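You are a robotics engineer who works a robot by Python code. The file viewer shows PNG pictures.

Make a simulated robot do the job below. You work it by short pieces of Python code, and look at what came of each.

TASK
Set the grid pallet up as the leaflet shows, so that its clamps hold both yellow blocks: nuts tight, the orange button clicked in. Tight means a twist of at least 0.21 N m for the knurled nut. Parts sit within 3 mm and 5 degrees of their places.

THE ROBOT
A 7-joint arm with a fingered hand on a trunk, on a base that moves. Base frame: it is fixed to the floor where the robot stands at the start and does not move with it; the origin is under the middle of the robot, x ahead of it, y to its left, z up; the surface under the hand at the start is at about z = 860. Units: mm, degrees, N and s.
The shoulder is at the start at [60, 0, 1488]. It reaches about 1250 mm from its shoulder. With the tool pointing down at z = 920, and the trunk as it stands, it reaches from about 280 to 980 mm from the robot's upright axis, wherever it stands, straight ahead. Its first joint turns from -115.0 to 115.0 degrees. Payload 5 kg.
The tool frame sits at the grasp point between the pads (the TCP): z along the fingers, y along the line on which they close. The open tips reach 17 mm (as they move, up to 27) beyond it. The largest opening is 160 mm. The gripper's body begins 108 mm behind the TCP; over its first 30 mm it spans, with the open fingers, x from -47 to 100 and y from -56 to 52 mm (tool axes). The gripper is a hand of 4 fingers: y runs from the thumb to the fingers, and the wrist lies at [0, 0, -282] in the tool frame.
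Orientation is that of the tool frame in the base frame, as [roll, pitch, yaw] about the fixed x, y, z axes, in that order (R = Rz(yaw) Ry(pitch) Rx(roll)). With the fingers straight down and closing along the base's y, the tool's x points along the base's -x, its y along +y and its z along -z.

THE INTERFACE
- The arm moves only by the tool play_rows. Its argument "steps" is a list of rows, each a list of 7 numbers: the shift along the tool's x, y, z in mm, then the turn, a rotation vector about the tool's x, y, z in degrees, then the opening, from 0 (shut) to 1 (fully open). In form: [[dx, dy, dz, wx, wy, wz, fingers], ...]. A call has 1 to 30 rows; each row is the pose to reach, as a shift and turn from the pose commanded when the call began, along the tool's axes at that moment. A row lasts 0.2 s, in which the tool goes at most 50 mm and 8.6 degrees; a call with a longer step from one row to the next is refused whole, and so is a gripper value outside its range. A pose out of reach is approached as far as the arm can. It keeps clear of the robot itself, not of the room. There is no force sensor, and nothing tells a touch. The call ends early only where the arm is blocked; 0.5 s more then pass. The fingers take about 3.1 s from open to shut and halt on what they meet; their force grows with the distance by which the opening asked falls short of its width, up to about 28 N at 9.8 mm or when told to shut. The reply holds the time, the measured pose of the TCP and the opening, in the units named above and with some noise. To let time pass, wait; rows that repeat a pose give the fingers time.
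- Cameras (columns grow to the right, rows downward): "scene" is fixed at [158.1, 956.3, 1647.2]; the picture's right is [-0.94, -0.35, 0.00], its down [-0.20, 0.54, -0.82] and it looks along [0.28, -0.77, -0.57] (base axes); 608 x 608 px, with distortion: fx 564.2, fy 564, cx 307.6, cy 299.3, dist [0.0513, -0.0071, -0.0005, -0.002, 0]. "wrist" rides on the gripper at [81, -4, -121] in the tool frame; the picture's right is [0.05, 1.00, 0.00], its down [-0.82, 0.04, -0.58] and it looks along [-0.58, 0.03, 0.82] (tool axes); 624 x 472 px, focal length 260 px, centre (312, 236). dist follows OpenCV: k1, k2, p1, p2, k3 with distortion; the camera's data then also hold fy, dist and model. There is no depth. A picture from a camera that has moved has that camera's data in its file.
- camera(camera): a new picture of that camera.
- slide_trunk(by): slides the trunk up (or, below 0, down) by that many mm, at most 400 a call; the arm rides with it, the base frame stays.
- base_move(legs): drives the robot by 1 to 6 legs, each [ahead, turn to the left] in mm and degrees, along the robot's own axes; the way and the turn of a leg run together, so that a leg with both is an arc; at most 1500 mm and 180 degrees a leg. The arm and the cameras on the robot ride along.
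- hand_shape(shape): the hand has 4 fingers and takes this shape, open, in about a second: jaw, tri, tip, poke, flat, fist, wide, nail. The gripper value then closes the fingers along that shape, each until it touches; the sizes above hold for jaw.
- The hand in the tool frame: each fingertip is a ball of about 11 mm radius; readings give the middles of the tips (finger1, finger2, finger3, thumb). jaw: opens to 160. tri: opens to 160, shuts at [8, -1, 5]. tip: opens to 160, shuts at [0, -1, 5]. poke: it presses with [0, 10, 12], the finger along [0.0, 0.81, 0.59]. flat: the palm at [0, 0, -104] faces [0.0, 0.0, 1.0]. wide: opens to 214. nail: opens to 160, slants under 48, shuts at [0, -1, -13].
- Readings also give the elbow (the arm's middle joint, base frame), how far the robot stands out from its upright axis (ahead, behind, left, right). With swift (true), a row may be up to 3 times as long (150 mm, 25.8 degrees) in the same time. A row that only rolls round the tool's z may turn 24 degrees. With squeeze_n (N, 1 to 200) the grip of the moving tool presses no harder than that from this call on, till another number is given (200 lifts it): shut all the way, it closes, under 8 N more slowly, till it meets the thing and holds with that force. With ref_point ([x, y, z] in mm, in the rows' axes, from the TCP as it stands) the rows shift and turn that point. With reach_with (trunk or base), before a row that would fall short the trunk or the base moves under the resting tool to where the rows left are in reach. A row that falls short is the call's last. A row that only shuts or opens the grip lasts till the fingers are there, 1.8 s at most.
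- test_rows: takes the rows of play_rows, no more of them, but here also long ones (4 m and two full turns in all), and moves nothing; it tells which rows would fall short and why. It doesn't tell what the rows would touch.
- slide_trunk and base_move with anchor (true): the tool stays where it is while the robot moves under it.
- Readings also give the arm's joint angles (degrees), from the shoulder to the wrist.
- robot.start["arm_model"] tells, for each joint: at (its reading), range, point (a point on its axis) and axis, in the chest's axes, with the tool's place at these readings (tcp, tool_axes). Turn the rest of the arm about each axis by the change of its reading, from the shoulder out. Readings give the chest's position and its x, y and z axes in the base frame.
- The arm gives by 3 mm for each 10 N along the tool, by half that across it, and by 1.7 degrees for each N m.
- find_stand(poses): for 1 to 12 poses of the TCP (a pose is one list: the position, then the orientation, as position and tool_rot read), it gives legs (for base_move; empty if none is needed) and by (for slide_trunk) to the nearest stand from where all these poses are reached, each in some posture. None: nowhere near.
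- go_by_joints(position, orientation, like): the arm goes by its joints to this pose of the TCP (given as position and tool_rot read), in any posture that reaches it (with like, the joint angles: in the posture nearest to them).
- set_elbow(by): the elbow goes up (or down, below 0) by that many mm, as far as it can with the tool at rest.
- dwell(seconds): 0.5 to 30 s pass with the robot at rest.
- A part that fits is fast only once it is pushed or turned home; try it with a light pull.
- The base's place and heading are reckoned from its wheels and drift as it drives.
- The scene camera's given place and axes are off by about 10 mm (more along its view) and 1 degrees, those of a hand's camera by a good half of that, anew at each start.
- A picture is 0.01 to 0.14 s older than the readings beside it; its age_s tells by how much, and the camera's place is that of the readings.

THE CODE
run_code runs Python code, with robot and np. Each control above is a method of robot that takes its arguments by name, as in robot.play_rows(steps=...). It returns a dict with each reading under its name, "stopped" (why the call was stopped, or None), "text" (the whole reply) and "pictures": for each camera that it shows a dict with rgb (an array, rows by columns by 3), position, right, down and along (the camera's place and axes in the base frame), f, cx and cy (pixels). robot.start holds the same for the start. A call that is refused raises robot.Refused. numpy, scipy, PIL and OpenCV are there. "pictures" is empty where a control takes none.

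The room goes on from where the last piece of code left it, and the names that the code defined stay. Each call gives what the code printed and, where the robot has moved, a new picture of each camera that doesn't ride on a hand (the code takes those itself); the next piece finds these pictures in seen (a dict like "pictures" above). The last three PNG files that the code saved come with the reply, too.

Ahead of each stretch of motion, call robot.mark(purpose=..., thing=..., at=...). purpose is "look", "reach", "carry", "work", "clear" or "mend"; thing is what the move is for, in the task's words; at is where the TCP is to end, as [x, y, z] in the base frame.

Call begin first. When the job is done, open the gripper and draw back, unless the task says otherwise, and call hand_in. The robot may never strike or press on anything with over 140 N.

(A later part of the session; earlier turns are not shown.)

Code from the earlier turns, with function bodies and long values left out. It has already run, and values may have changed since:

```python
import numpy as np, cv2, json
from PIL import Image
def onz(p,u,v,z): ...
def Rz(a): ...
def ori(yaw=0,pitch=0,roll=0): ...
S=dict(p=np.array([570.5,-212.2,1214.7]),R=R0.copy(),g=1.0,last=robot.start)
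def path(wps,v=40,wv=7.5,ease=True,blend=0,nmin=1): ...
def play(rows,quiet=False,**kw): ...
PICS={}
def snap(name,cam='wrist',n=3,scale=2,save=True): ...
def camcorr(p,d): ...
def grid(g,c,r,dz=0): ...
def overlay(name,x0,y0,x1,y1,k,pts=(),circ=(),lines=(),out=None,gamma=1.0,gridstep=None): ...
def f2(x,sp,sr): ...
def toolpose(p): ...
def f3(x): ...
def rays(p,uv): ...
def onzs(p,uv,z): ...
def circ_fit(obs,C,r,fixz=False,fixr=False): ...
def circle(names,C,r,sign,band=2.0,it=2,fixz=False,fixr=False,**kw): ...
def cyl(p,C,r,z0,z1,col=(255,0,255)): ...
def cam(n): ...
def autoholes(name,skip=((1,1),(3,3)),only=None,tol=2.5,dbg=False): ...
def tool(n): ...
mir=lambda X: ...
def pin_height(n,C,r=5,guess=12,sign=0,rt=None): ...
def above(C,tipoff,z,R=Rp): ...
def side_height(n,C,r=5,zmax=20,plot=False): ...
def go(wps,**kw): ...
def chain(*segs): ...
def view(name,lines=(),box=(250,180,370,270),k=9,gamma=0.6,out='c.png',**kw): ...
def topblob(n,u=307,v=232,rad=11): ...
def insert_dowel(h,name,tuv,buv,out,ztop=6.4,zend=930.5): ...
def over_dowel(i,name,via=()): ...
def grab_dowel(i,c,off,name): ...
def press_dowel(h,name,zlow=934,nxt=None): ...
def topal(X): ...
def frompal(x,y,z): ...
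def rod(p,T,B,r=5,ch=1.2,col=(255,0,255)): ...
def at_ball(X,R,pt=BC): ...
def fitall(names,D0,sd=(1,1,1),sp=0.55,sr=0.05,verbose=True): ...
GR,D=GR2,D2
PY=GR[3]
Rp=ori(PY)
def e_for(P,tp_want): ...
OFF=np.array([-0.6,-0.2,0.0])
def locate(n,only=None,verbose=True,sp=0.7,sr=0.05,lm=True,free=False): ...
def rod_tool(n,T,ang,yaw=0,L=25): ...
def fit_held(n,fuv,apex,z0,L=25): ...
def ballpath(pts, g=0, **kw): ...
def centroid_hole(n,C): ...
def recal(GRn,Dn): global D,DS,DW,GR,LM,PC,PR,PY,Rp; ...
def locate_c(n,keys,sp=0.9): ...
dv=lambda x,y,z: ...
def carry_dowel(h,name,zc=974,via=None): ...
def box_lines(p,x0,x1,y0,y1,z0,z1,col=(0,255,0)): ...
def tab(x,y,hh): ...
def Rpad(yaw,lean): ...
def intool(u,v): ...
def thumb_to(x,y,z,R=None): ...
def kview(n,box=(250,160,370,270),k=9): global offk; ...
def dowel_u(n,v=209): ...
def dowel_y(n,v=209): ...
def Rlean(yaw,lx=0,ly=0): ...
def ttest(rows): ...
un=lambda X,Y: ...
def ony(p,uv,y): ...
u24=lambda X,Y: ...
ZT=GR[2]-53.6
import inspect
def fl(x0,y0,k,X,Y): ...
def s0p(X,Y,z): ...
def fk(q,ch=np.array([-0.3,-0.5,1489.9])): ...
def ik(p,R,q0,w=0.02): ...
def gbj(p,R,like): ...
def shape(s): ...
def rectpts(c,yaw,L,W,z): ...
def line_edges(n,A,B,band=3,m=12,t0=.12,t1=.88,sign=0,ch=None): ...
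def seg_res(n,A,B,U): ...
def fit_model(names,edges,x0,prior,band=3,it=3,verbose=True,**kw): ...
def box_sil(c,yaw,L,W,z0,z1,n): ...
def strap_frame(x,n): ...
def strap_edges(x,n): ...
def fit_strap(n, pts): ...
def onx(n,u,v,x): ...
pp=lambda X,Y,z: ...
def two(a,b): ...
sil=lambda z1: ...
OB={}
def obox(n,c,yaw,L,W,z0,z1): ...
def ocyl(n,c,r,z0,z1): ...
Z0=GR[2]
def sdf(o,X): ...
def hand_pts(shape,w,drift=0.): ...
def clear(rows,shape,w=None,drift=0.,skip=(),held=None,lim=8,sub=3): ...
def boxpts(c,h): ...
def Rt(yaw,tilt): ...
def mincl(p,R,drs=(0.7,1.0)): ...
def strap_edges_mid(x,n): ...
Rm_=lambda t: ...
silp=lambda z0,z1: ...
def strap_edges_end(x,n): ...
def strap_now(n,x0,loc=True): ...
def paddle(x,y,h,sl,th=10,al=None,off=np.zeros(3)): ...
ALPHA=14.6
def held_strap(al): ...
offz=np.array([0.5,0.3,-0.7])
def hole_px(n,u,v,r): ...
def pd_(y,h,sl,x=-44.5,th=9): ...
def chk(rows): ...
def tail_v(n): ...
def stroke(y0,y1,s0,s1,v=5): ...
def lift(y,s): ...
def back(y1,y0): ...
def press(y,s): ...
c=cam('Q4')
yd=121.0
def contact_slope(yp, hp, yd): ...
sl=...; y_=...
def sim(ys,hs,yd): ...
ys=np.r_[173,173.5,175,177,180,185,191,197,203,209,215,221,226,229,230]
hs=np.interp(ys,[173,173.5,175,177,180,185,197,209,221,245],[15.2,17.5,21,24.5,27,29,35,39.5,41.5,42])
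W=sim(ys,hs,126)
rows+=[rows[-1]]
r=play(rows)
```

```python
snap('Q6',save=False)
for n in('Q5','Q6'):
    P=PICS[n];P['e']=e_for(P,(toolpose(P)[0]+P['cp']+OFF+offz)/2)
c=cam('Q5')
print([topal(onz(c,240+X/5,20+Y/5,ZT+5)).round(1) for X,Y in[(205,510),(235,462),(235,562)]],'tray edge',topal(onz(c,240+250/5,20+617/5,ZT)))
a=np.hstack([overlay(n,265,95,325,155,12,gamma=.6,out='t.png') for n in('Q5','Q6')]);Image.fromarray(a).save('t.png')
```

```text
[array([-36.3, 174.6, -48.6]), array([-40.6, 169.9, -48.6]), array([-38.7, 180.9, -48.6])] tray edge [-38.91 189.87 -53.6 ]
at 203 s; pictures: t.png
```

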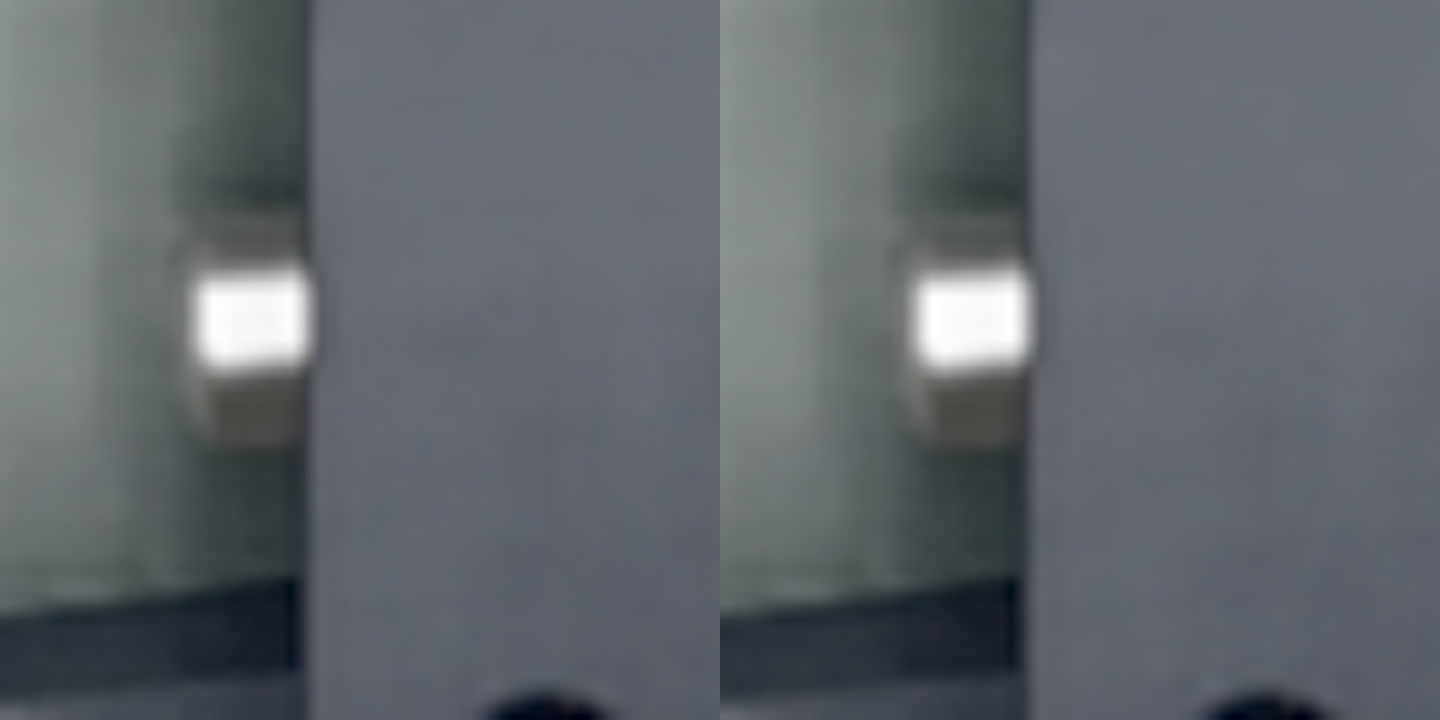

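```python
robot.mark(purpose='carry',thing='black strap (set aside on the tray)',at=list(map(float,tab(-85,422,21))))
W=[pd_(230,50,19),pd_(236,66,10,x=-52,th=7),pd_(300,72,3,x=-80,th=2),pd_(400,56,2,x=-86,th=0),pd_(420,36,1,x=-86,th=0)]
rows=chain((W[:1],dict(v=5,wv=3,ease=False)),(W[1:],dict(v=26,wv=5,blend=.8)))
print(len(rows),ttest(rows));clear([(p+offz,R,g) for p,R,g in rows],'tip',w=17,drift=1.12,held=held_strap(ALPHA),lim=10)
r=play(rows+[rows[-1]])
P=snap('Q7');P['e']=e_for(P,(toolpose(P)[0]+P['cp']+OFF+offz)/2)
xe=fit_model(['Q7'],strap_edges_end,[-5.9,-.1,-.1,2.8,-15.7,-.2],[3,3,3,5,8,5],band=3)
```

```text
13 every row is in reach
clear: table-held 9.2@0, w0-thnail 9.3@0, w0-held 9.7@0
t 205.6 pos [479.1, 584.4, 902.6] rot [177.6, -13.7, -96.3] open 16.1 q [-44.2, 81.1, 20.4, 68.4, -34.1, 50.3, -97.0]  
   cmd [478.8  584.01 902.88] err [ 0.3   0.39 -0.28] rot err [-0.11 -0.09  0.02]
fit [ -4.05  -0.    -1.81  16.98 -19.1    1.86] rms px 0.38 n [12, 10, 4, 12]
at 206 s; pictures: scene, Q7.png
```

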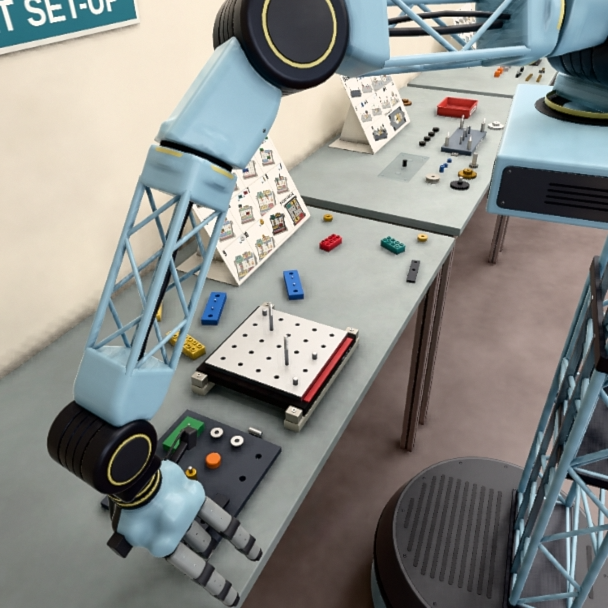

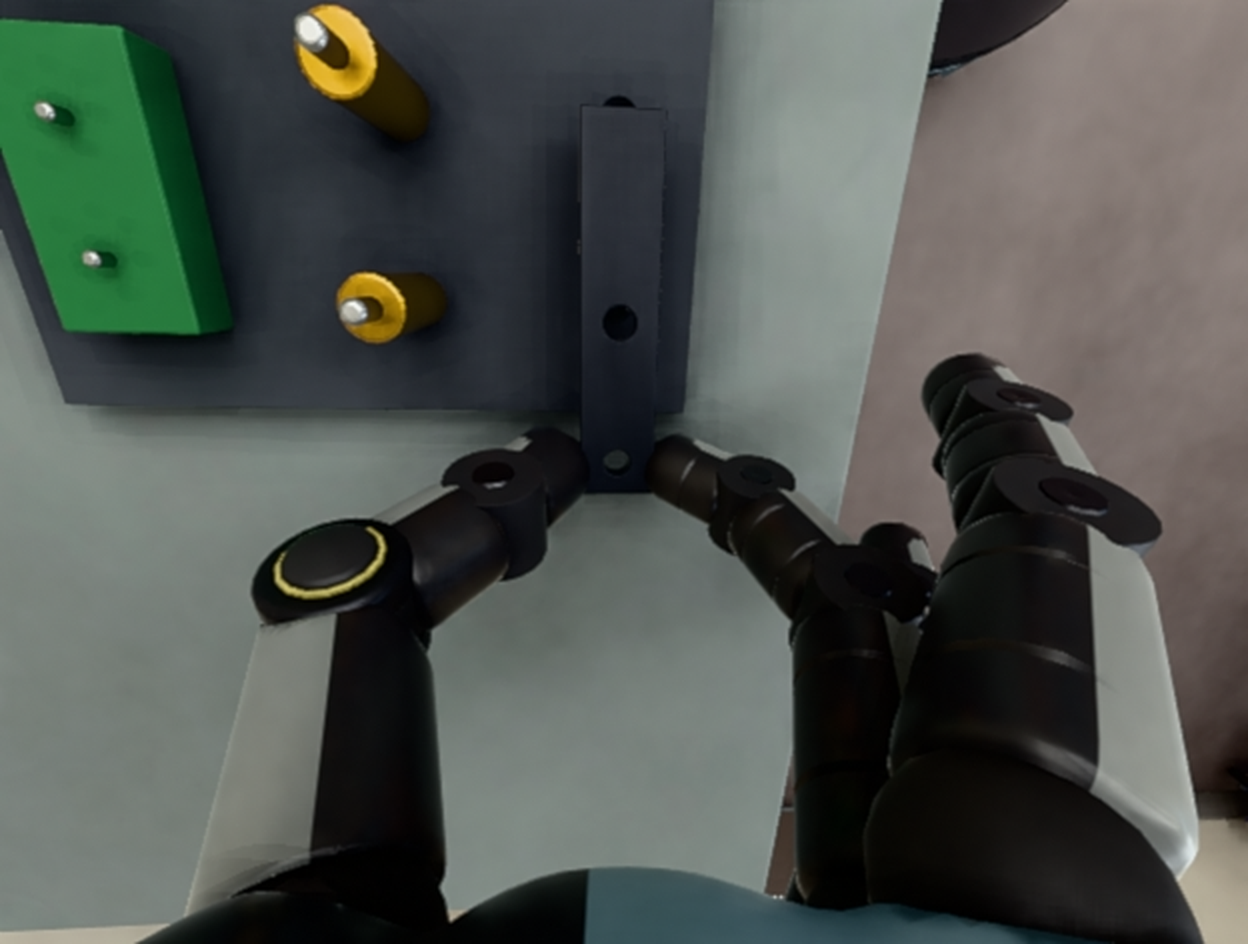

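```python
c=cam('Q7');e_=[topal(onz(c,X/2,Y/2,872)) for X,Y in[(66,403),(684,412),(714,0)]];print(np.round(e_,1))
ye=e_[1][1];OB['tray']=('b',frompal(-11,(189+ye)/2,0)*[1,1,0]+[0,0,(ZT+872)/2],Rz(PY),np.array([99,(ye-189)/2,(872-ZT)/2]))
yp=ye+14.5
rows=[pd_(yp,h,s,x=-86,th=0) for h,s in[(29,1.5),(22,2),(17.5,2.5),(15.3,2.5),(15,2.5)]]
chk(rows)
r=play(rows,quiet=True)
p,R,_=rows[-1]
r=play([(p,R,32/160)]*2)
snap('Q8',save=False);overlay('Q8',230,20,400,280,4,gamma=.5,out='t.png');
```

```text
[[  90.2  408.7  -41.7]
 [-108.9  409.   -41.7]
 [-109.   296.4  -41.7]]
clear: tray-held -4.0@4, table-thnail 0.2@4, table-f2nail 2.2@4
t 208.9 pos [479.5, 587.6, 880.9] rot [177.6, -12.2, -96.4] open 33.1 q [-44.3, 82.9, 20.3, 67.2, -34.5, 48.3, -97.1]  
   cmd [479.17 587.38 881.92] err [ 0.33  0.22 -1.02] rot err [-0.11 -0.09 -0.09]
at 209 s; pictures: scene, t.png
```

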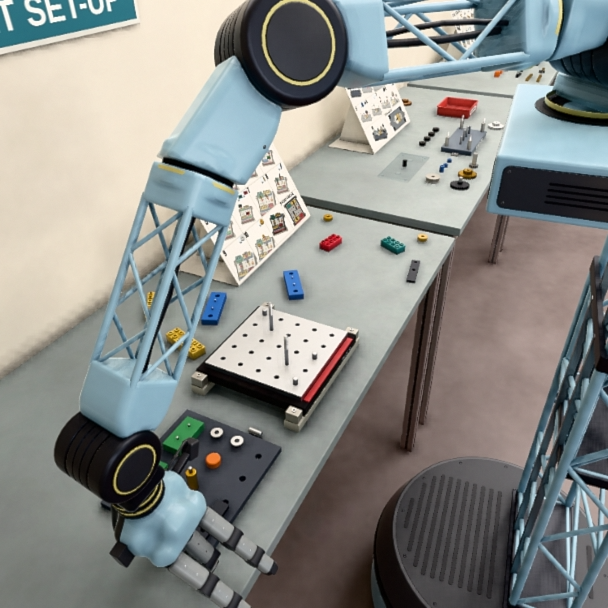

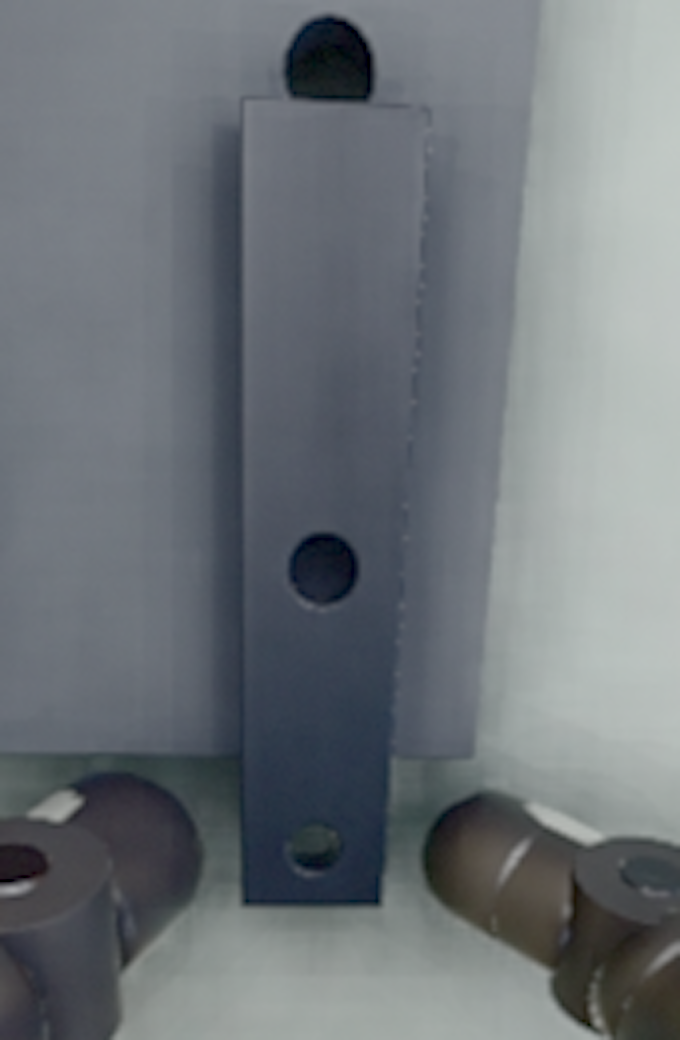

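```python
obox('strap1',frompal(-86,379.5,0),PY+90,102,22,872,878)
robot.mark(purpose='mend',thing='dowel',at=list(map(float,tab(-48.6,175.3,5))))
Rq=ori(PY+90);BN=np.array([0.2,-1.9,0])
def actual(X,R,pt=np.zeros(3),o=None): return np.array(X)-R@pt-(OFF+offz if o is None else o)
ph=actual(tab(-48.6,175.3,62),Rq,BN)
rows=path([(S['p']+[0,0,35],S['R'],40/160),(actual(tab(-86,380,92),Rq),Rt(90,6),50/160),(actual(tab(-70,260,92),Rq),Rq,70/160),(ph,Rq,80/160)],v=32,blend=.8)
clear(rows,'tip',lim=10);clear([(ph,Rq,1)],'tip',lim=10)
play(rows);shape('nail')
P=snap('E1');locate('E1')
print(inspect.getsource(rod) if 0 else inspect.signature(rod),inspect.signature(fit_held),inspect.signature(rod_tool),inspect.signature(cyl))
```

```text
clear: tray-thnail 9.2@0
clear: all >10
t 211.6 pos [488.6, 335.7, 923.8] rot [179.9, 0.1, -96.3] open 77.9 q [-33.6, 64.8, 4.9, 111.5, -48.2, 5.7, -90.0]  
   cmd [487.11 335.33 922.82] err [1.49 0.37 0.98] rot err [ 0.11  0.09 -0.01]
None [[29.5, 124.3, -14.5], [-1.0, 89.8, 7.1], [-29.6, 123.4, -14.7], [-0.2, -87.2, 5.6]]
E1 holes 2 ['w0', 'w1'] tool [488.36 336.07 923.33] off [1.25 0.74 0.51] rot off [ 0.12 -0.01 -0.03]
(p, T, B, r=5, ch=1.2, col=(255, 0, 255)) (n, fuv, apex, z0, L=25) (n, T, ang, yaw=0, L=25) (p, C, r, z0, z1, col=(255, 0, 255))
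at 212 s; pictures: scene, E1.png
```

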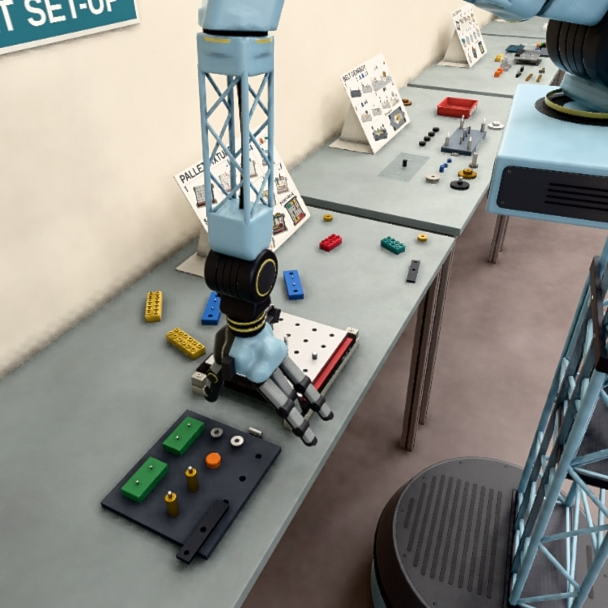

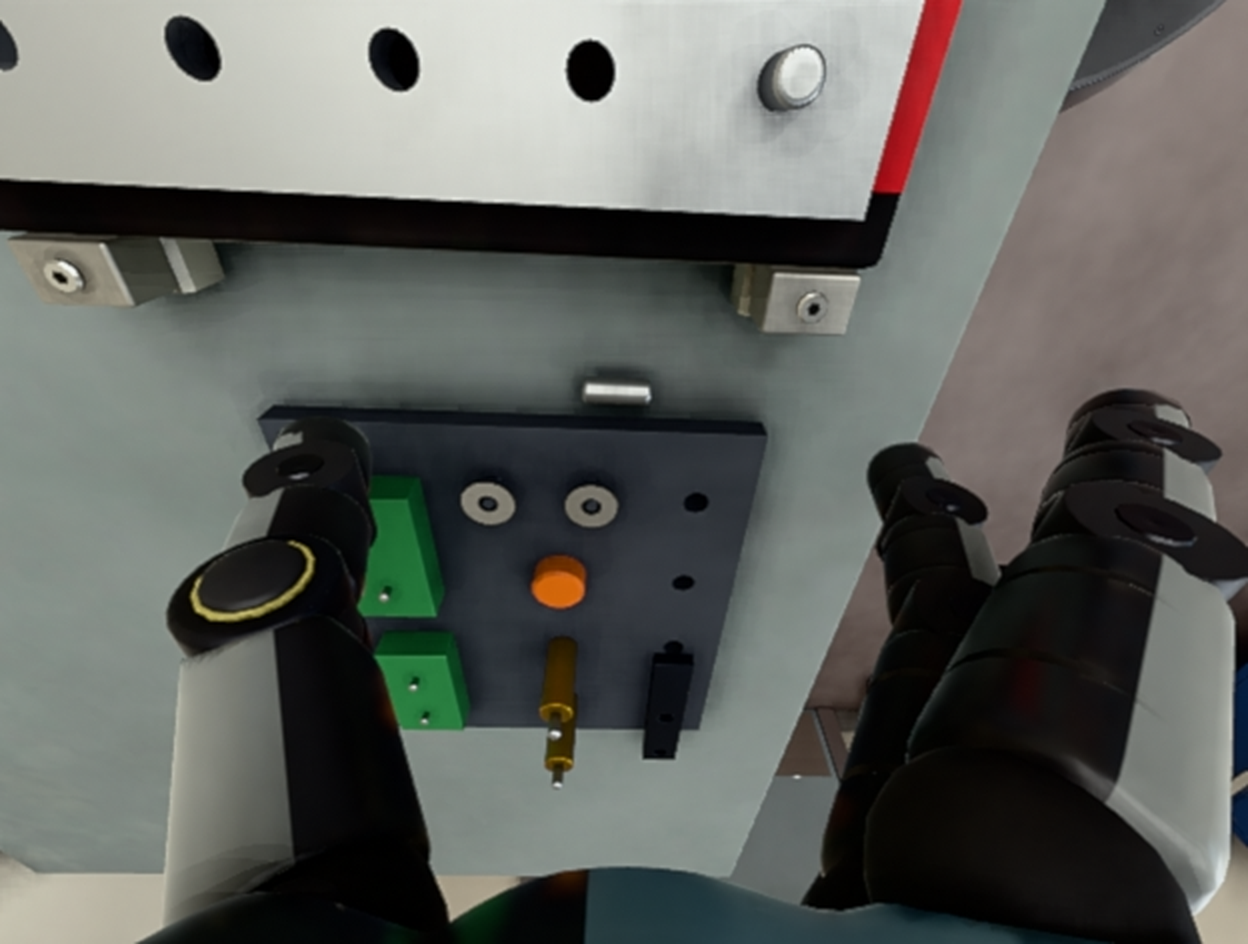

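```python
c=cam('E1')
A_,B_=onz(c,582/2,391/2,ZT+5),onz(c,652/2,392.5/2,ZT+5);print(topal(A_),topal(B_),np.linalg.norm(A_-B_))
C_=(A_+B_)/2;d_=(B_-A_)/np.linalg.norm(B_-A_)
L_=rod(c,C_-d_*12.5,C_+d_*12.5)
view('E1',L_,box=(280,175,340,215),k=22,gamma=.7)
```

```text
[-35.21 176.38 -48.6 ] [-62.47 175.95 -48.6 ] 27.25717557262639
at 212 s; pictures: c.png
```

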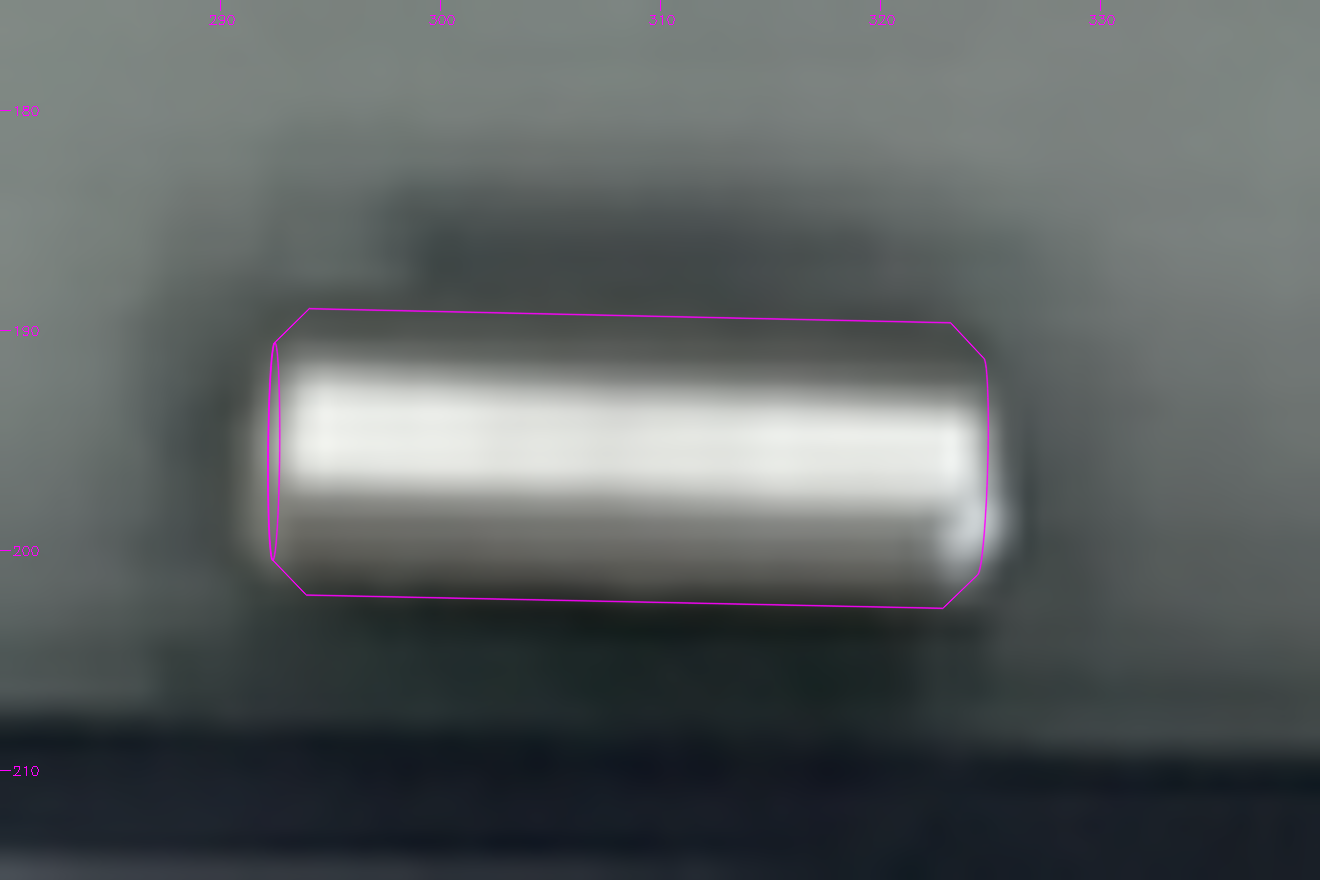

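```python
DC=topal(C_);o=np.array([0.5,0.4,-0.2])
pA=actual(tab(DC[0],DC[1],27),Rq,BN,o);pB=actual(tab(DC[0],DC[1],9),Rq,BN,o);g_=37/160
rows=[(S['p']+(pA-S['p'])*t,Rq,g_) for t in np.linspace(0,1,13)[1:]]+[(pA+(pB-pA)*t,Rq,g_) for t in(.15,.5,.85,1,1)]
clear([(pB-[0,0,4.5]+o-OFF,Rq,g_)],'nail',w=37,lim=6);clear([(pB-[0,0,4.5]+o-OFF,Rq,g_)],'nail',w=18,drift=1,lim=6)
r=play(rows);print(r['fingertips'])
P=snap('E2',save=False);o2=locate('E2');c=cam('E2');tp,tR=tool('E2')
print('dowel in tool',tR.T@(C_-tp))
view('E2',rod(c,C_-d_*13,C_+d_*13),box=(250,195,370,275),k=12,gamma=.55)
```

```text
clear: tray-th0 1.8@0, tray-f20 2.6@0, table-f2nail 4.1@0, table-thnail 5.0@0
clear: table-f10 -9.0@0, table-f30 -9.0@0, clamp-11-f11 -2.9@0, tray-th0 1.8@0, tray-f20 2.6@0, table-f2nail 4.1@0, table-thnail 5.1@0, rail-1-f11 5.5@0
t 216.0 pos [486.3, 335.8, 868.4] rot [179.9, 0.0, -96.3] open 37.1 q [-36.3, 71.0, 2.1, 107.4, -48.3, 2.5, -88.5]  
   cmd [486.37 335.92 869.32] err [-0.07 -0.12 -0.92] rot err [ 0.01  0.1  -0.01]
[[29.3, 123.8, -14.2], [0.0, 28.3, -12.2], [-29.8, 125.3, -15.4], [-0.3, -31.8, -13.9]]
E2 holes 0 ['w0', 'w1'] tool [485.78 336.18 867.44] off [-0.58  0.26 -1.88] rot off [ 0.11 -0.07 -0.01]
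dowel in tool [-0.05 -2.96  2.33]
at 216 s; pictures: scene, c.png
```

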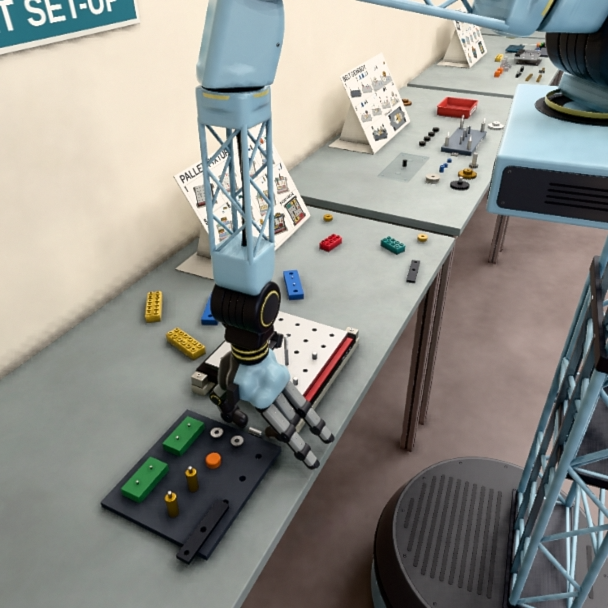

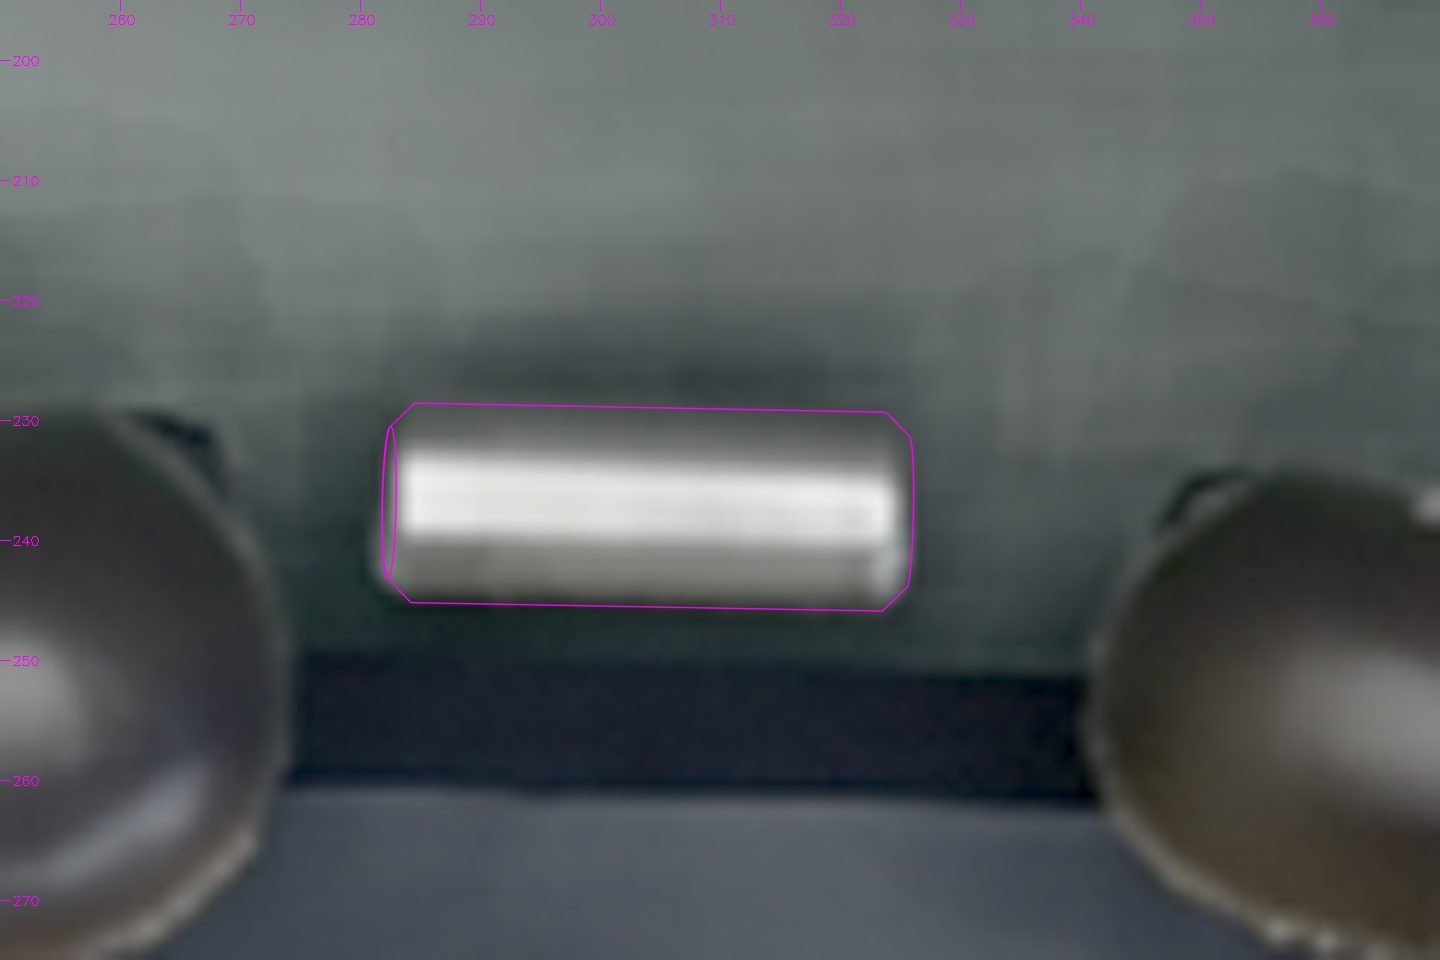

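```python
pC=S['p']+Rq@[0.3,-0.9,0]+[0,0,-3.4];g_=12/160
r=play([(pC,Rq,37/160)]+[(pC,Rq,g_)]*4,squeeze_n=7);print(r['fingertips'])
snap('E3',save=False)
r=play([(pC+[0,0,z],Rq,g_) for z in(2,6,11,14,14)]);print(r['fingertips'])
snap('E4',save=False)
a=np.vstack([overlay(n,250,210,370,270,12,gamma=.55,out='t.png') for n in('E3','E4')]);Image.fromarray(a).save('t.png')
```

```text
t 218.4 pos [485.6, 335.8, 865.3] rot [179.4, 0.1, -96.3] open 16.9 q [-35.3, 71.3, 3.0, 107.0, -48.6, 3.1, -89.0]  
   cmd [487.23 335.52 865.92] err [-1.63  0.28 -0.62] rot err [ 0.17  0.59 -0.01]
[[29.9, 108.9, -2.6], [0.1, 18.6, -12.4], [-29.7, 107.9, -1.7], [1.0, -21.9, -14.2]]
t 219.7 pos [487.6, 335.5, 879.9] rot [180.0, 0.1, -96.2] open 16.9 q [-35.7, 69.8, 2.6, 108.2, -48.5, 3.1, -88.7]  
   cmd [487.23 335.52 879.92] err [ 0.37 -0.02 -0.02] rot err [ 0.1  -0.01  0.09]
[[29.9, 108.9, -2.6], [0.1, 18.6, -12.4], [-30.2, 100.5, 1.6], [1.0, -21.9, -14.2]]
at 220 s; pictures: scene, t.png
```

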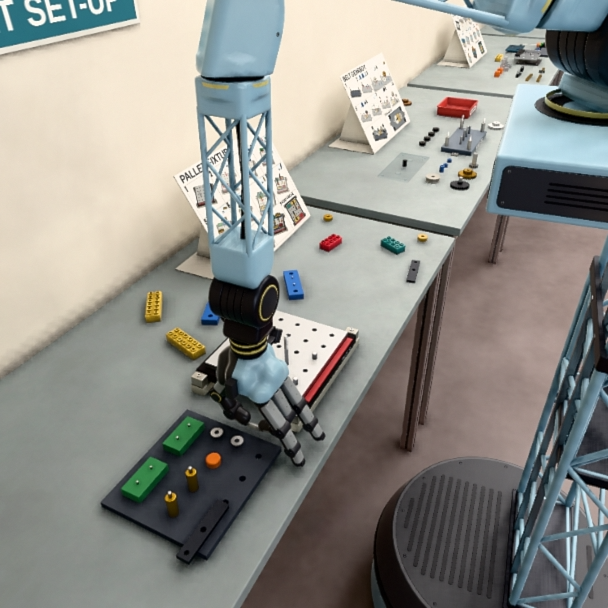

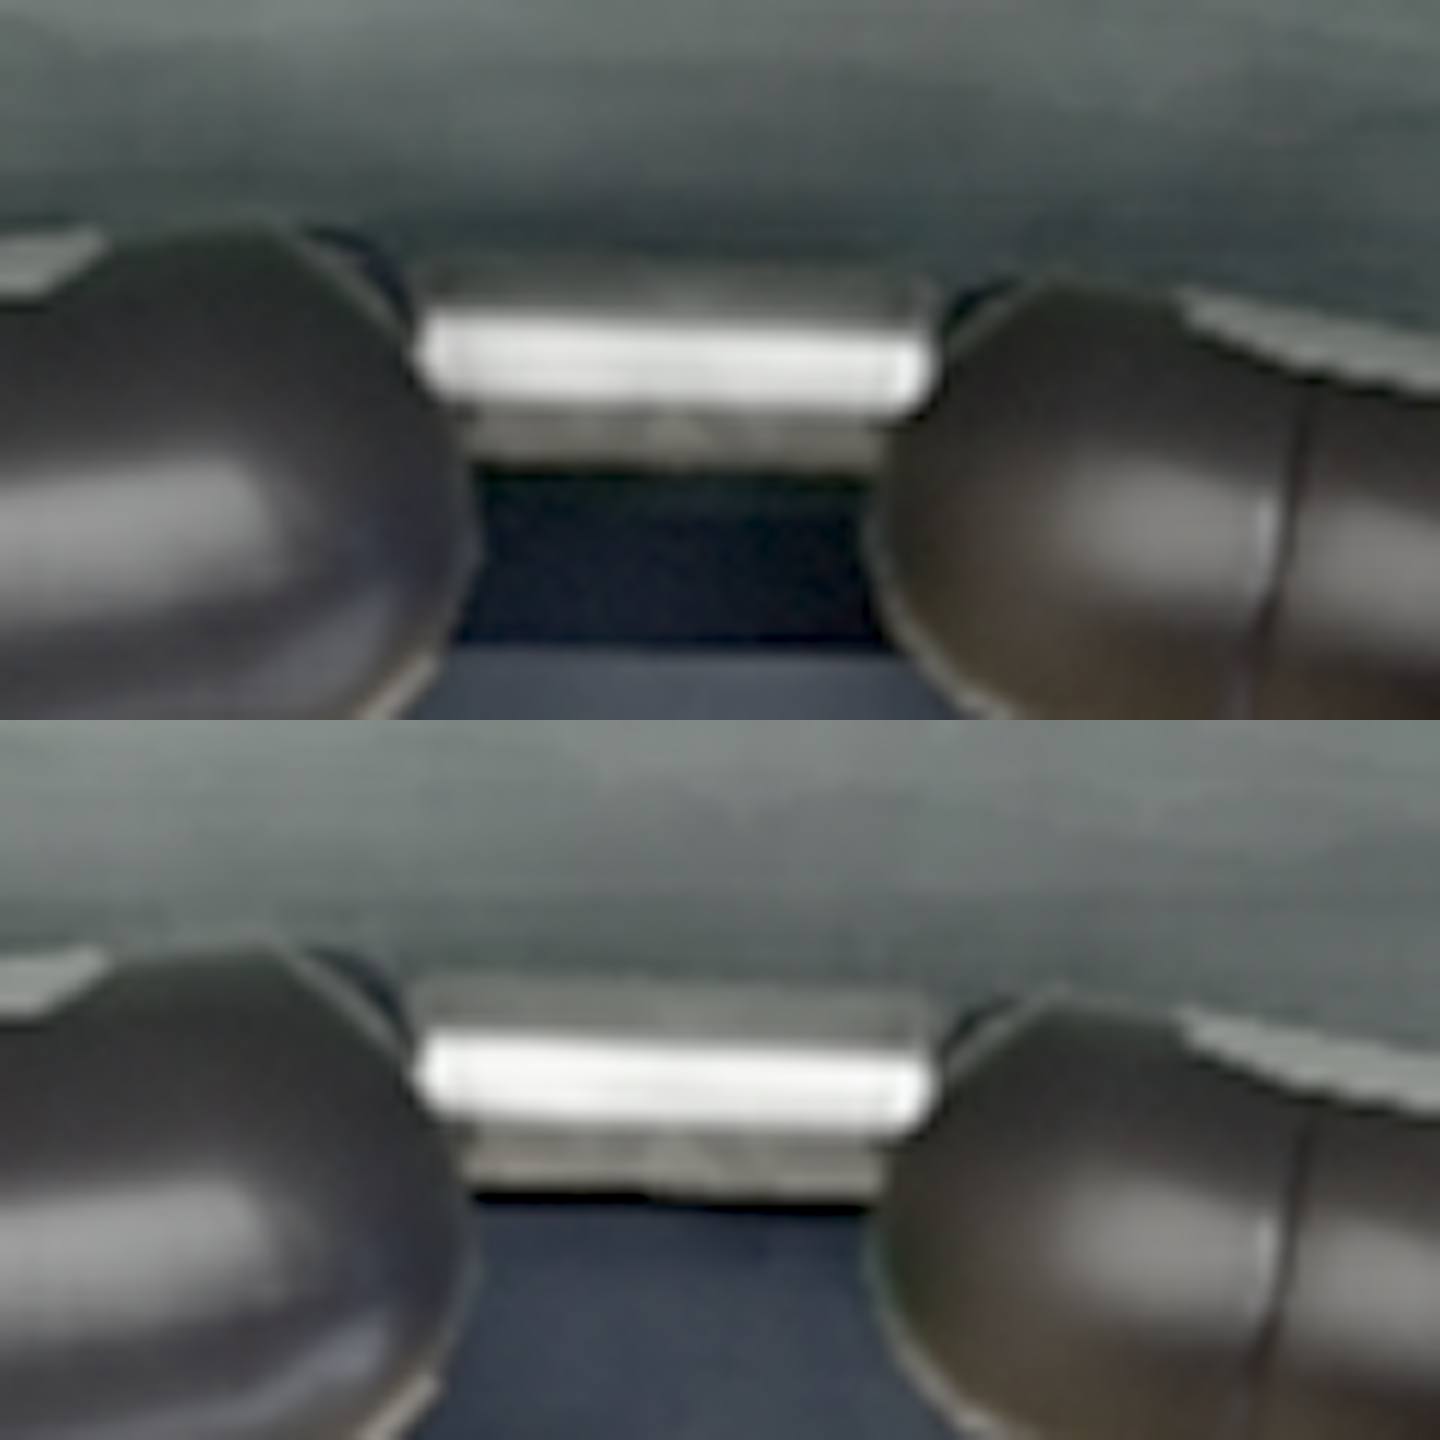

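```python
DX,DY=168,192
pD=actual(tab(DX,DY,4.4),Rp,BN,o)
W=[(actual(tab(-50,176,64),Rq,BN,o),Rq,g_),(actual(tab(50,176,70),Rq,BN,o),ori(PY+60),g_),(actual(tab(155,188,62),Rq,BN,o),ori(PY+8),g_),(pD+[0,0,20],Rp,g_)]
rows=path(W,v=24,wv=8,blend=1.0)+[(pD+[0,0,z],Rp,g_) for z in(13,7,3,1,0,0)]
print(len(rows),ttest(rows));clear(rows,'nail',w=18,drift=1,lim=10)
```

```text
22 every row is in reach
clear: table-f10 -8.9@21, table-f30 -8.9@21, table-f2nail 4.2@20, table-thnail 5.2@21, clamp-11-f11 9.0@0
at 220 s; pictures: scene
```

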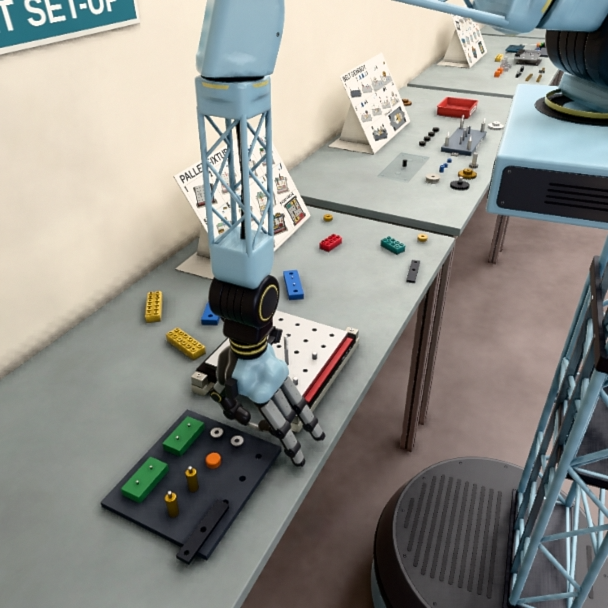

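```python
robot.mark(purpose='mend',thing='dowel',at=list(map(float,tab(DX,DY,5))))
rows=rows[:-2]+[(pD+[0,0,-0.4],Rp,g_)]*3
r=play(rows);print(r['fingertips'])
snap('E5',save=False)
r=play([(S['p'],Rp,36/160)]*3);print(r['fingertips'])
snap('E6',save=False)
a=np.vstack([overlay(n,250,210,370,270,12,gamma=.55,out='t.png') for n in('E5','E6')]);Image.fromarray(a).save('t.png')
```

```text
t 224.5 pos [706.4, 328.8, 867.4] rot [178.6, 0.7, 173.8] open 16.9 q [-23.3, 77.6, 4.9, 79.2, -10.4, 22.4, -50.0]  
   cmd [705.91 329.34 864.32] err [ 0.49 -0.54  3.08] rot err [ 1.32 -0.85  0.1 ]
[[29.2, 107.9, -2.2], [0.1, 18.6, -12.4], [-29.5, 100.4, 1.8], [1.0, -21.9, -14.2]]
t 226.7 pos [705.9, 328.4, 865.6] rot [180.0, 0.2, 173.9] open 35.5 q [-24.2, 78.1, 4.2, 77.9, -10.3, 24.1, -49.4]  
   cmd [705.91 329.34 864.32] err [-0.01 -0.94  1.28] rot err [-0.02 -0.2   0.19]
[[29.8, 120.8, -11.4], [-0.2, 28.2, -11.7], [-30.4, 123.9, -14.4], [0.3, -31.5, -13.9]]
at 227 s; pictures: scene, t.png
```

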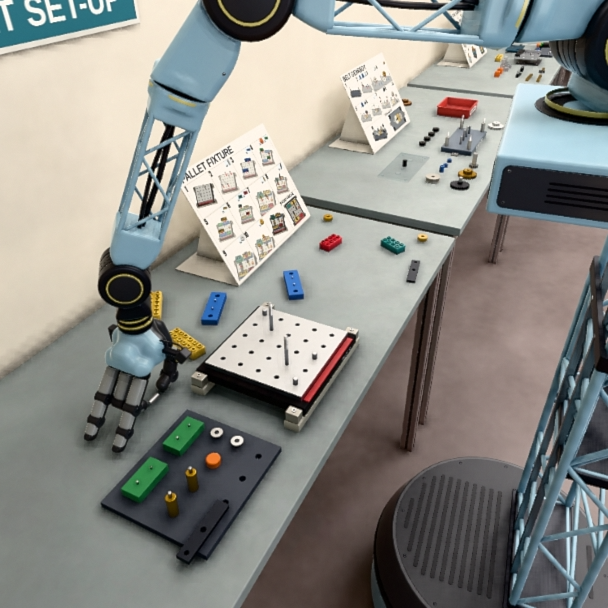

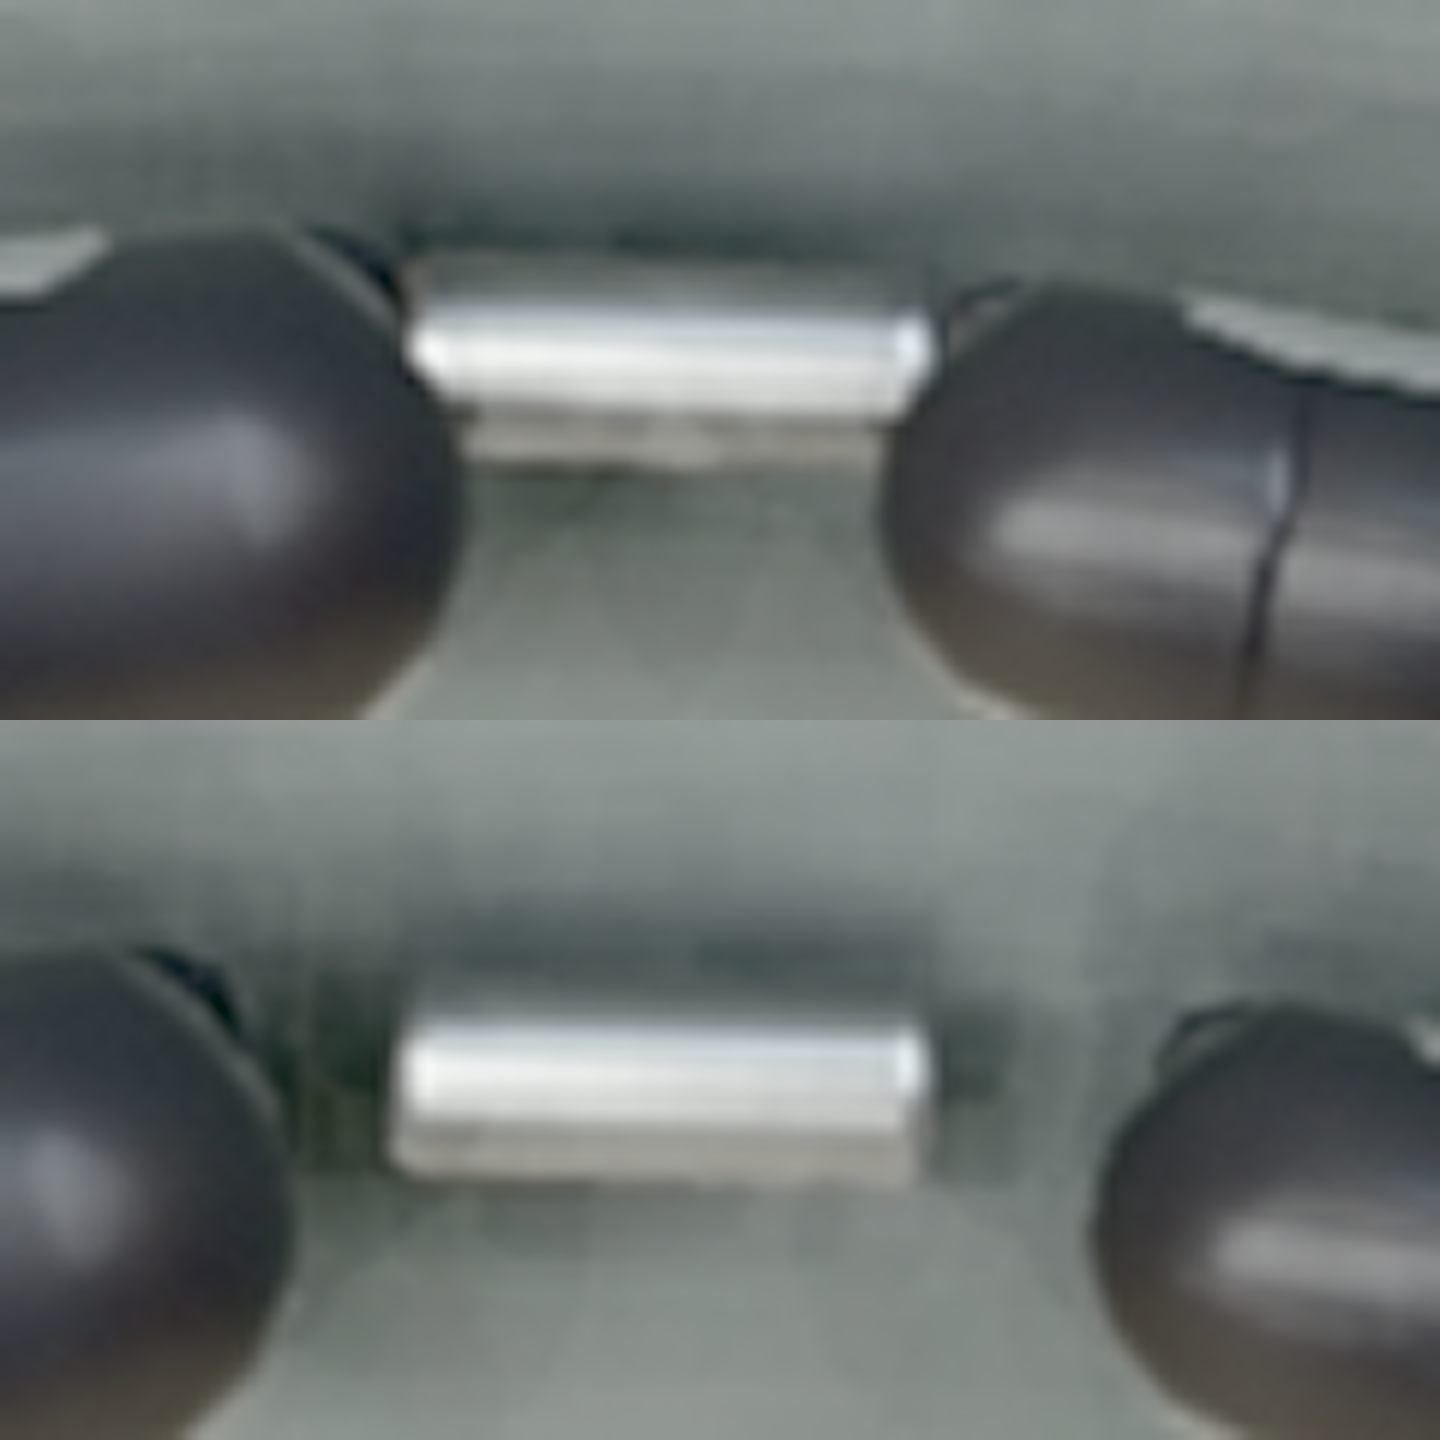

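```python
ocyl('dowel4',tab(DX,DY,0),13,ZT,ZT+10)
Rn=ori(PY-90);o=np.array([-0.4,0,-0.3]);BN=np.array([0.3,-1.4,0])
robot.mark(purpose='reach',thing='dowel',at=list(map(float,frompal(80,-80,9))))
pH=actual(frompal(80,-80,22),Rn,BN,o);g_=22/160
W=[(S['p']+[0,0,30],Rp,30/160),(actual(frompal(160,110,30),Rn),ori(PY-35),g_),(actual(frompal(150,-30,45),Rn),ori(PY-82),g_),(actual(frompal(125,-78,42),Rn),Rn,g_),(pH+dv(10,0,10),Rn,g_),(pH,Rn,g_)]
rows=path(W,v=36,wv=8.4,blend=.7)
print(len(rows),ttest(rows));clear(rows,'nail',lim=10)
clear([(pH-[0,0,13],Rn,0)],'nail',w=1,drift=1);clear([(pH+dv(0,80,-13),Rn,0)],'nail',w=1,drift=1)
```

```text
15 every row is in reach
clear: all >10
clear: dowel44-th0 -0.7@0, dowel44-f20 -0.5@0
clear: all >8
at 227 s; pictures: scene
```

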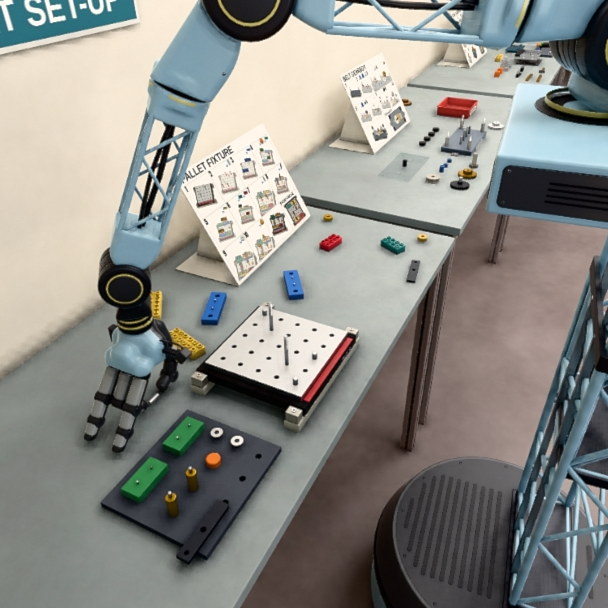

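```python
r=play(rows+[rows[-1]]);print(r['fingertips'])
P=snap('F1');o1=locate('F1');c=cam('F1');tp,tR=tool('F1')
print('dowel in tool',tR.T@(grid(GR,4,4,14)-tp))
view('F1',cyl(c,grid(GR,4,4),5,Z0,Z0+14),box=(260,190,360,270),k=12,gamma=.6)
```

```text
t 230.1 pos [590.7, 66.6, 934.2] rot [179.8, -0.1, 83.6] open 22.2 q [-8.3, 63.3, -1.3, 113.5, 21.7, 3.2, -7.5]  
   cmd [590.47  66.71 936.02] err [ 0.23 -0.11 -1.82] rot err [ 0.08 -0.21 -0.11]
[[29.9, 125.1, -14.2], [0.9, 22.3, -11.9], [-29.7, 124.3, -15.3], [0.0, -24.1, -13.9]]
F1 holes 10 [] tool [590.66  66.85 933.67] off [ 0.19  0.14 -2.35] rot off [ 0.07 -0.02 -0.11]
dowel in tool [ 0.09 -1.98  5.95]
at 230 s; pictures: scene, F1.png, c.png
```

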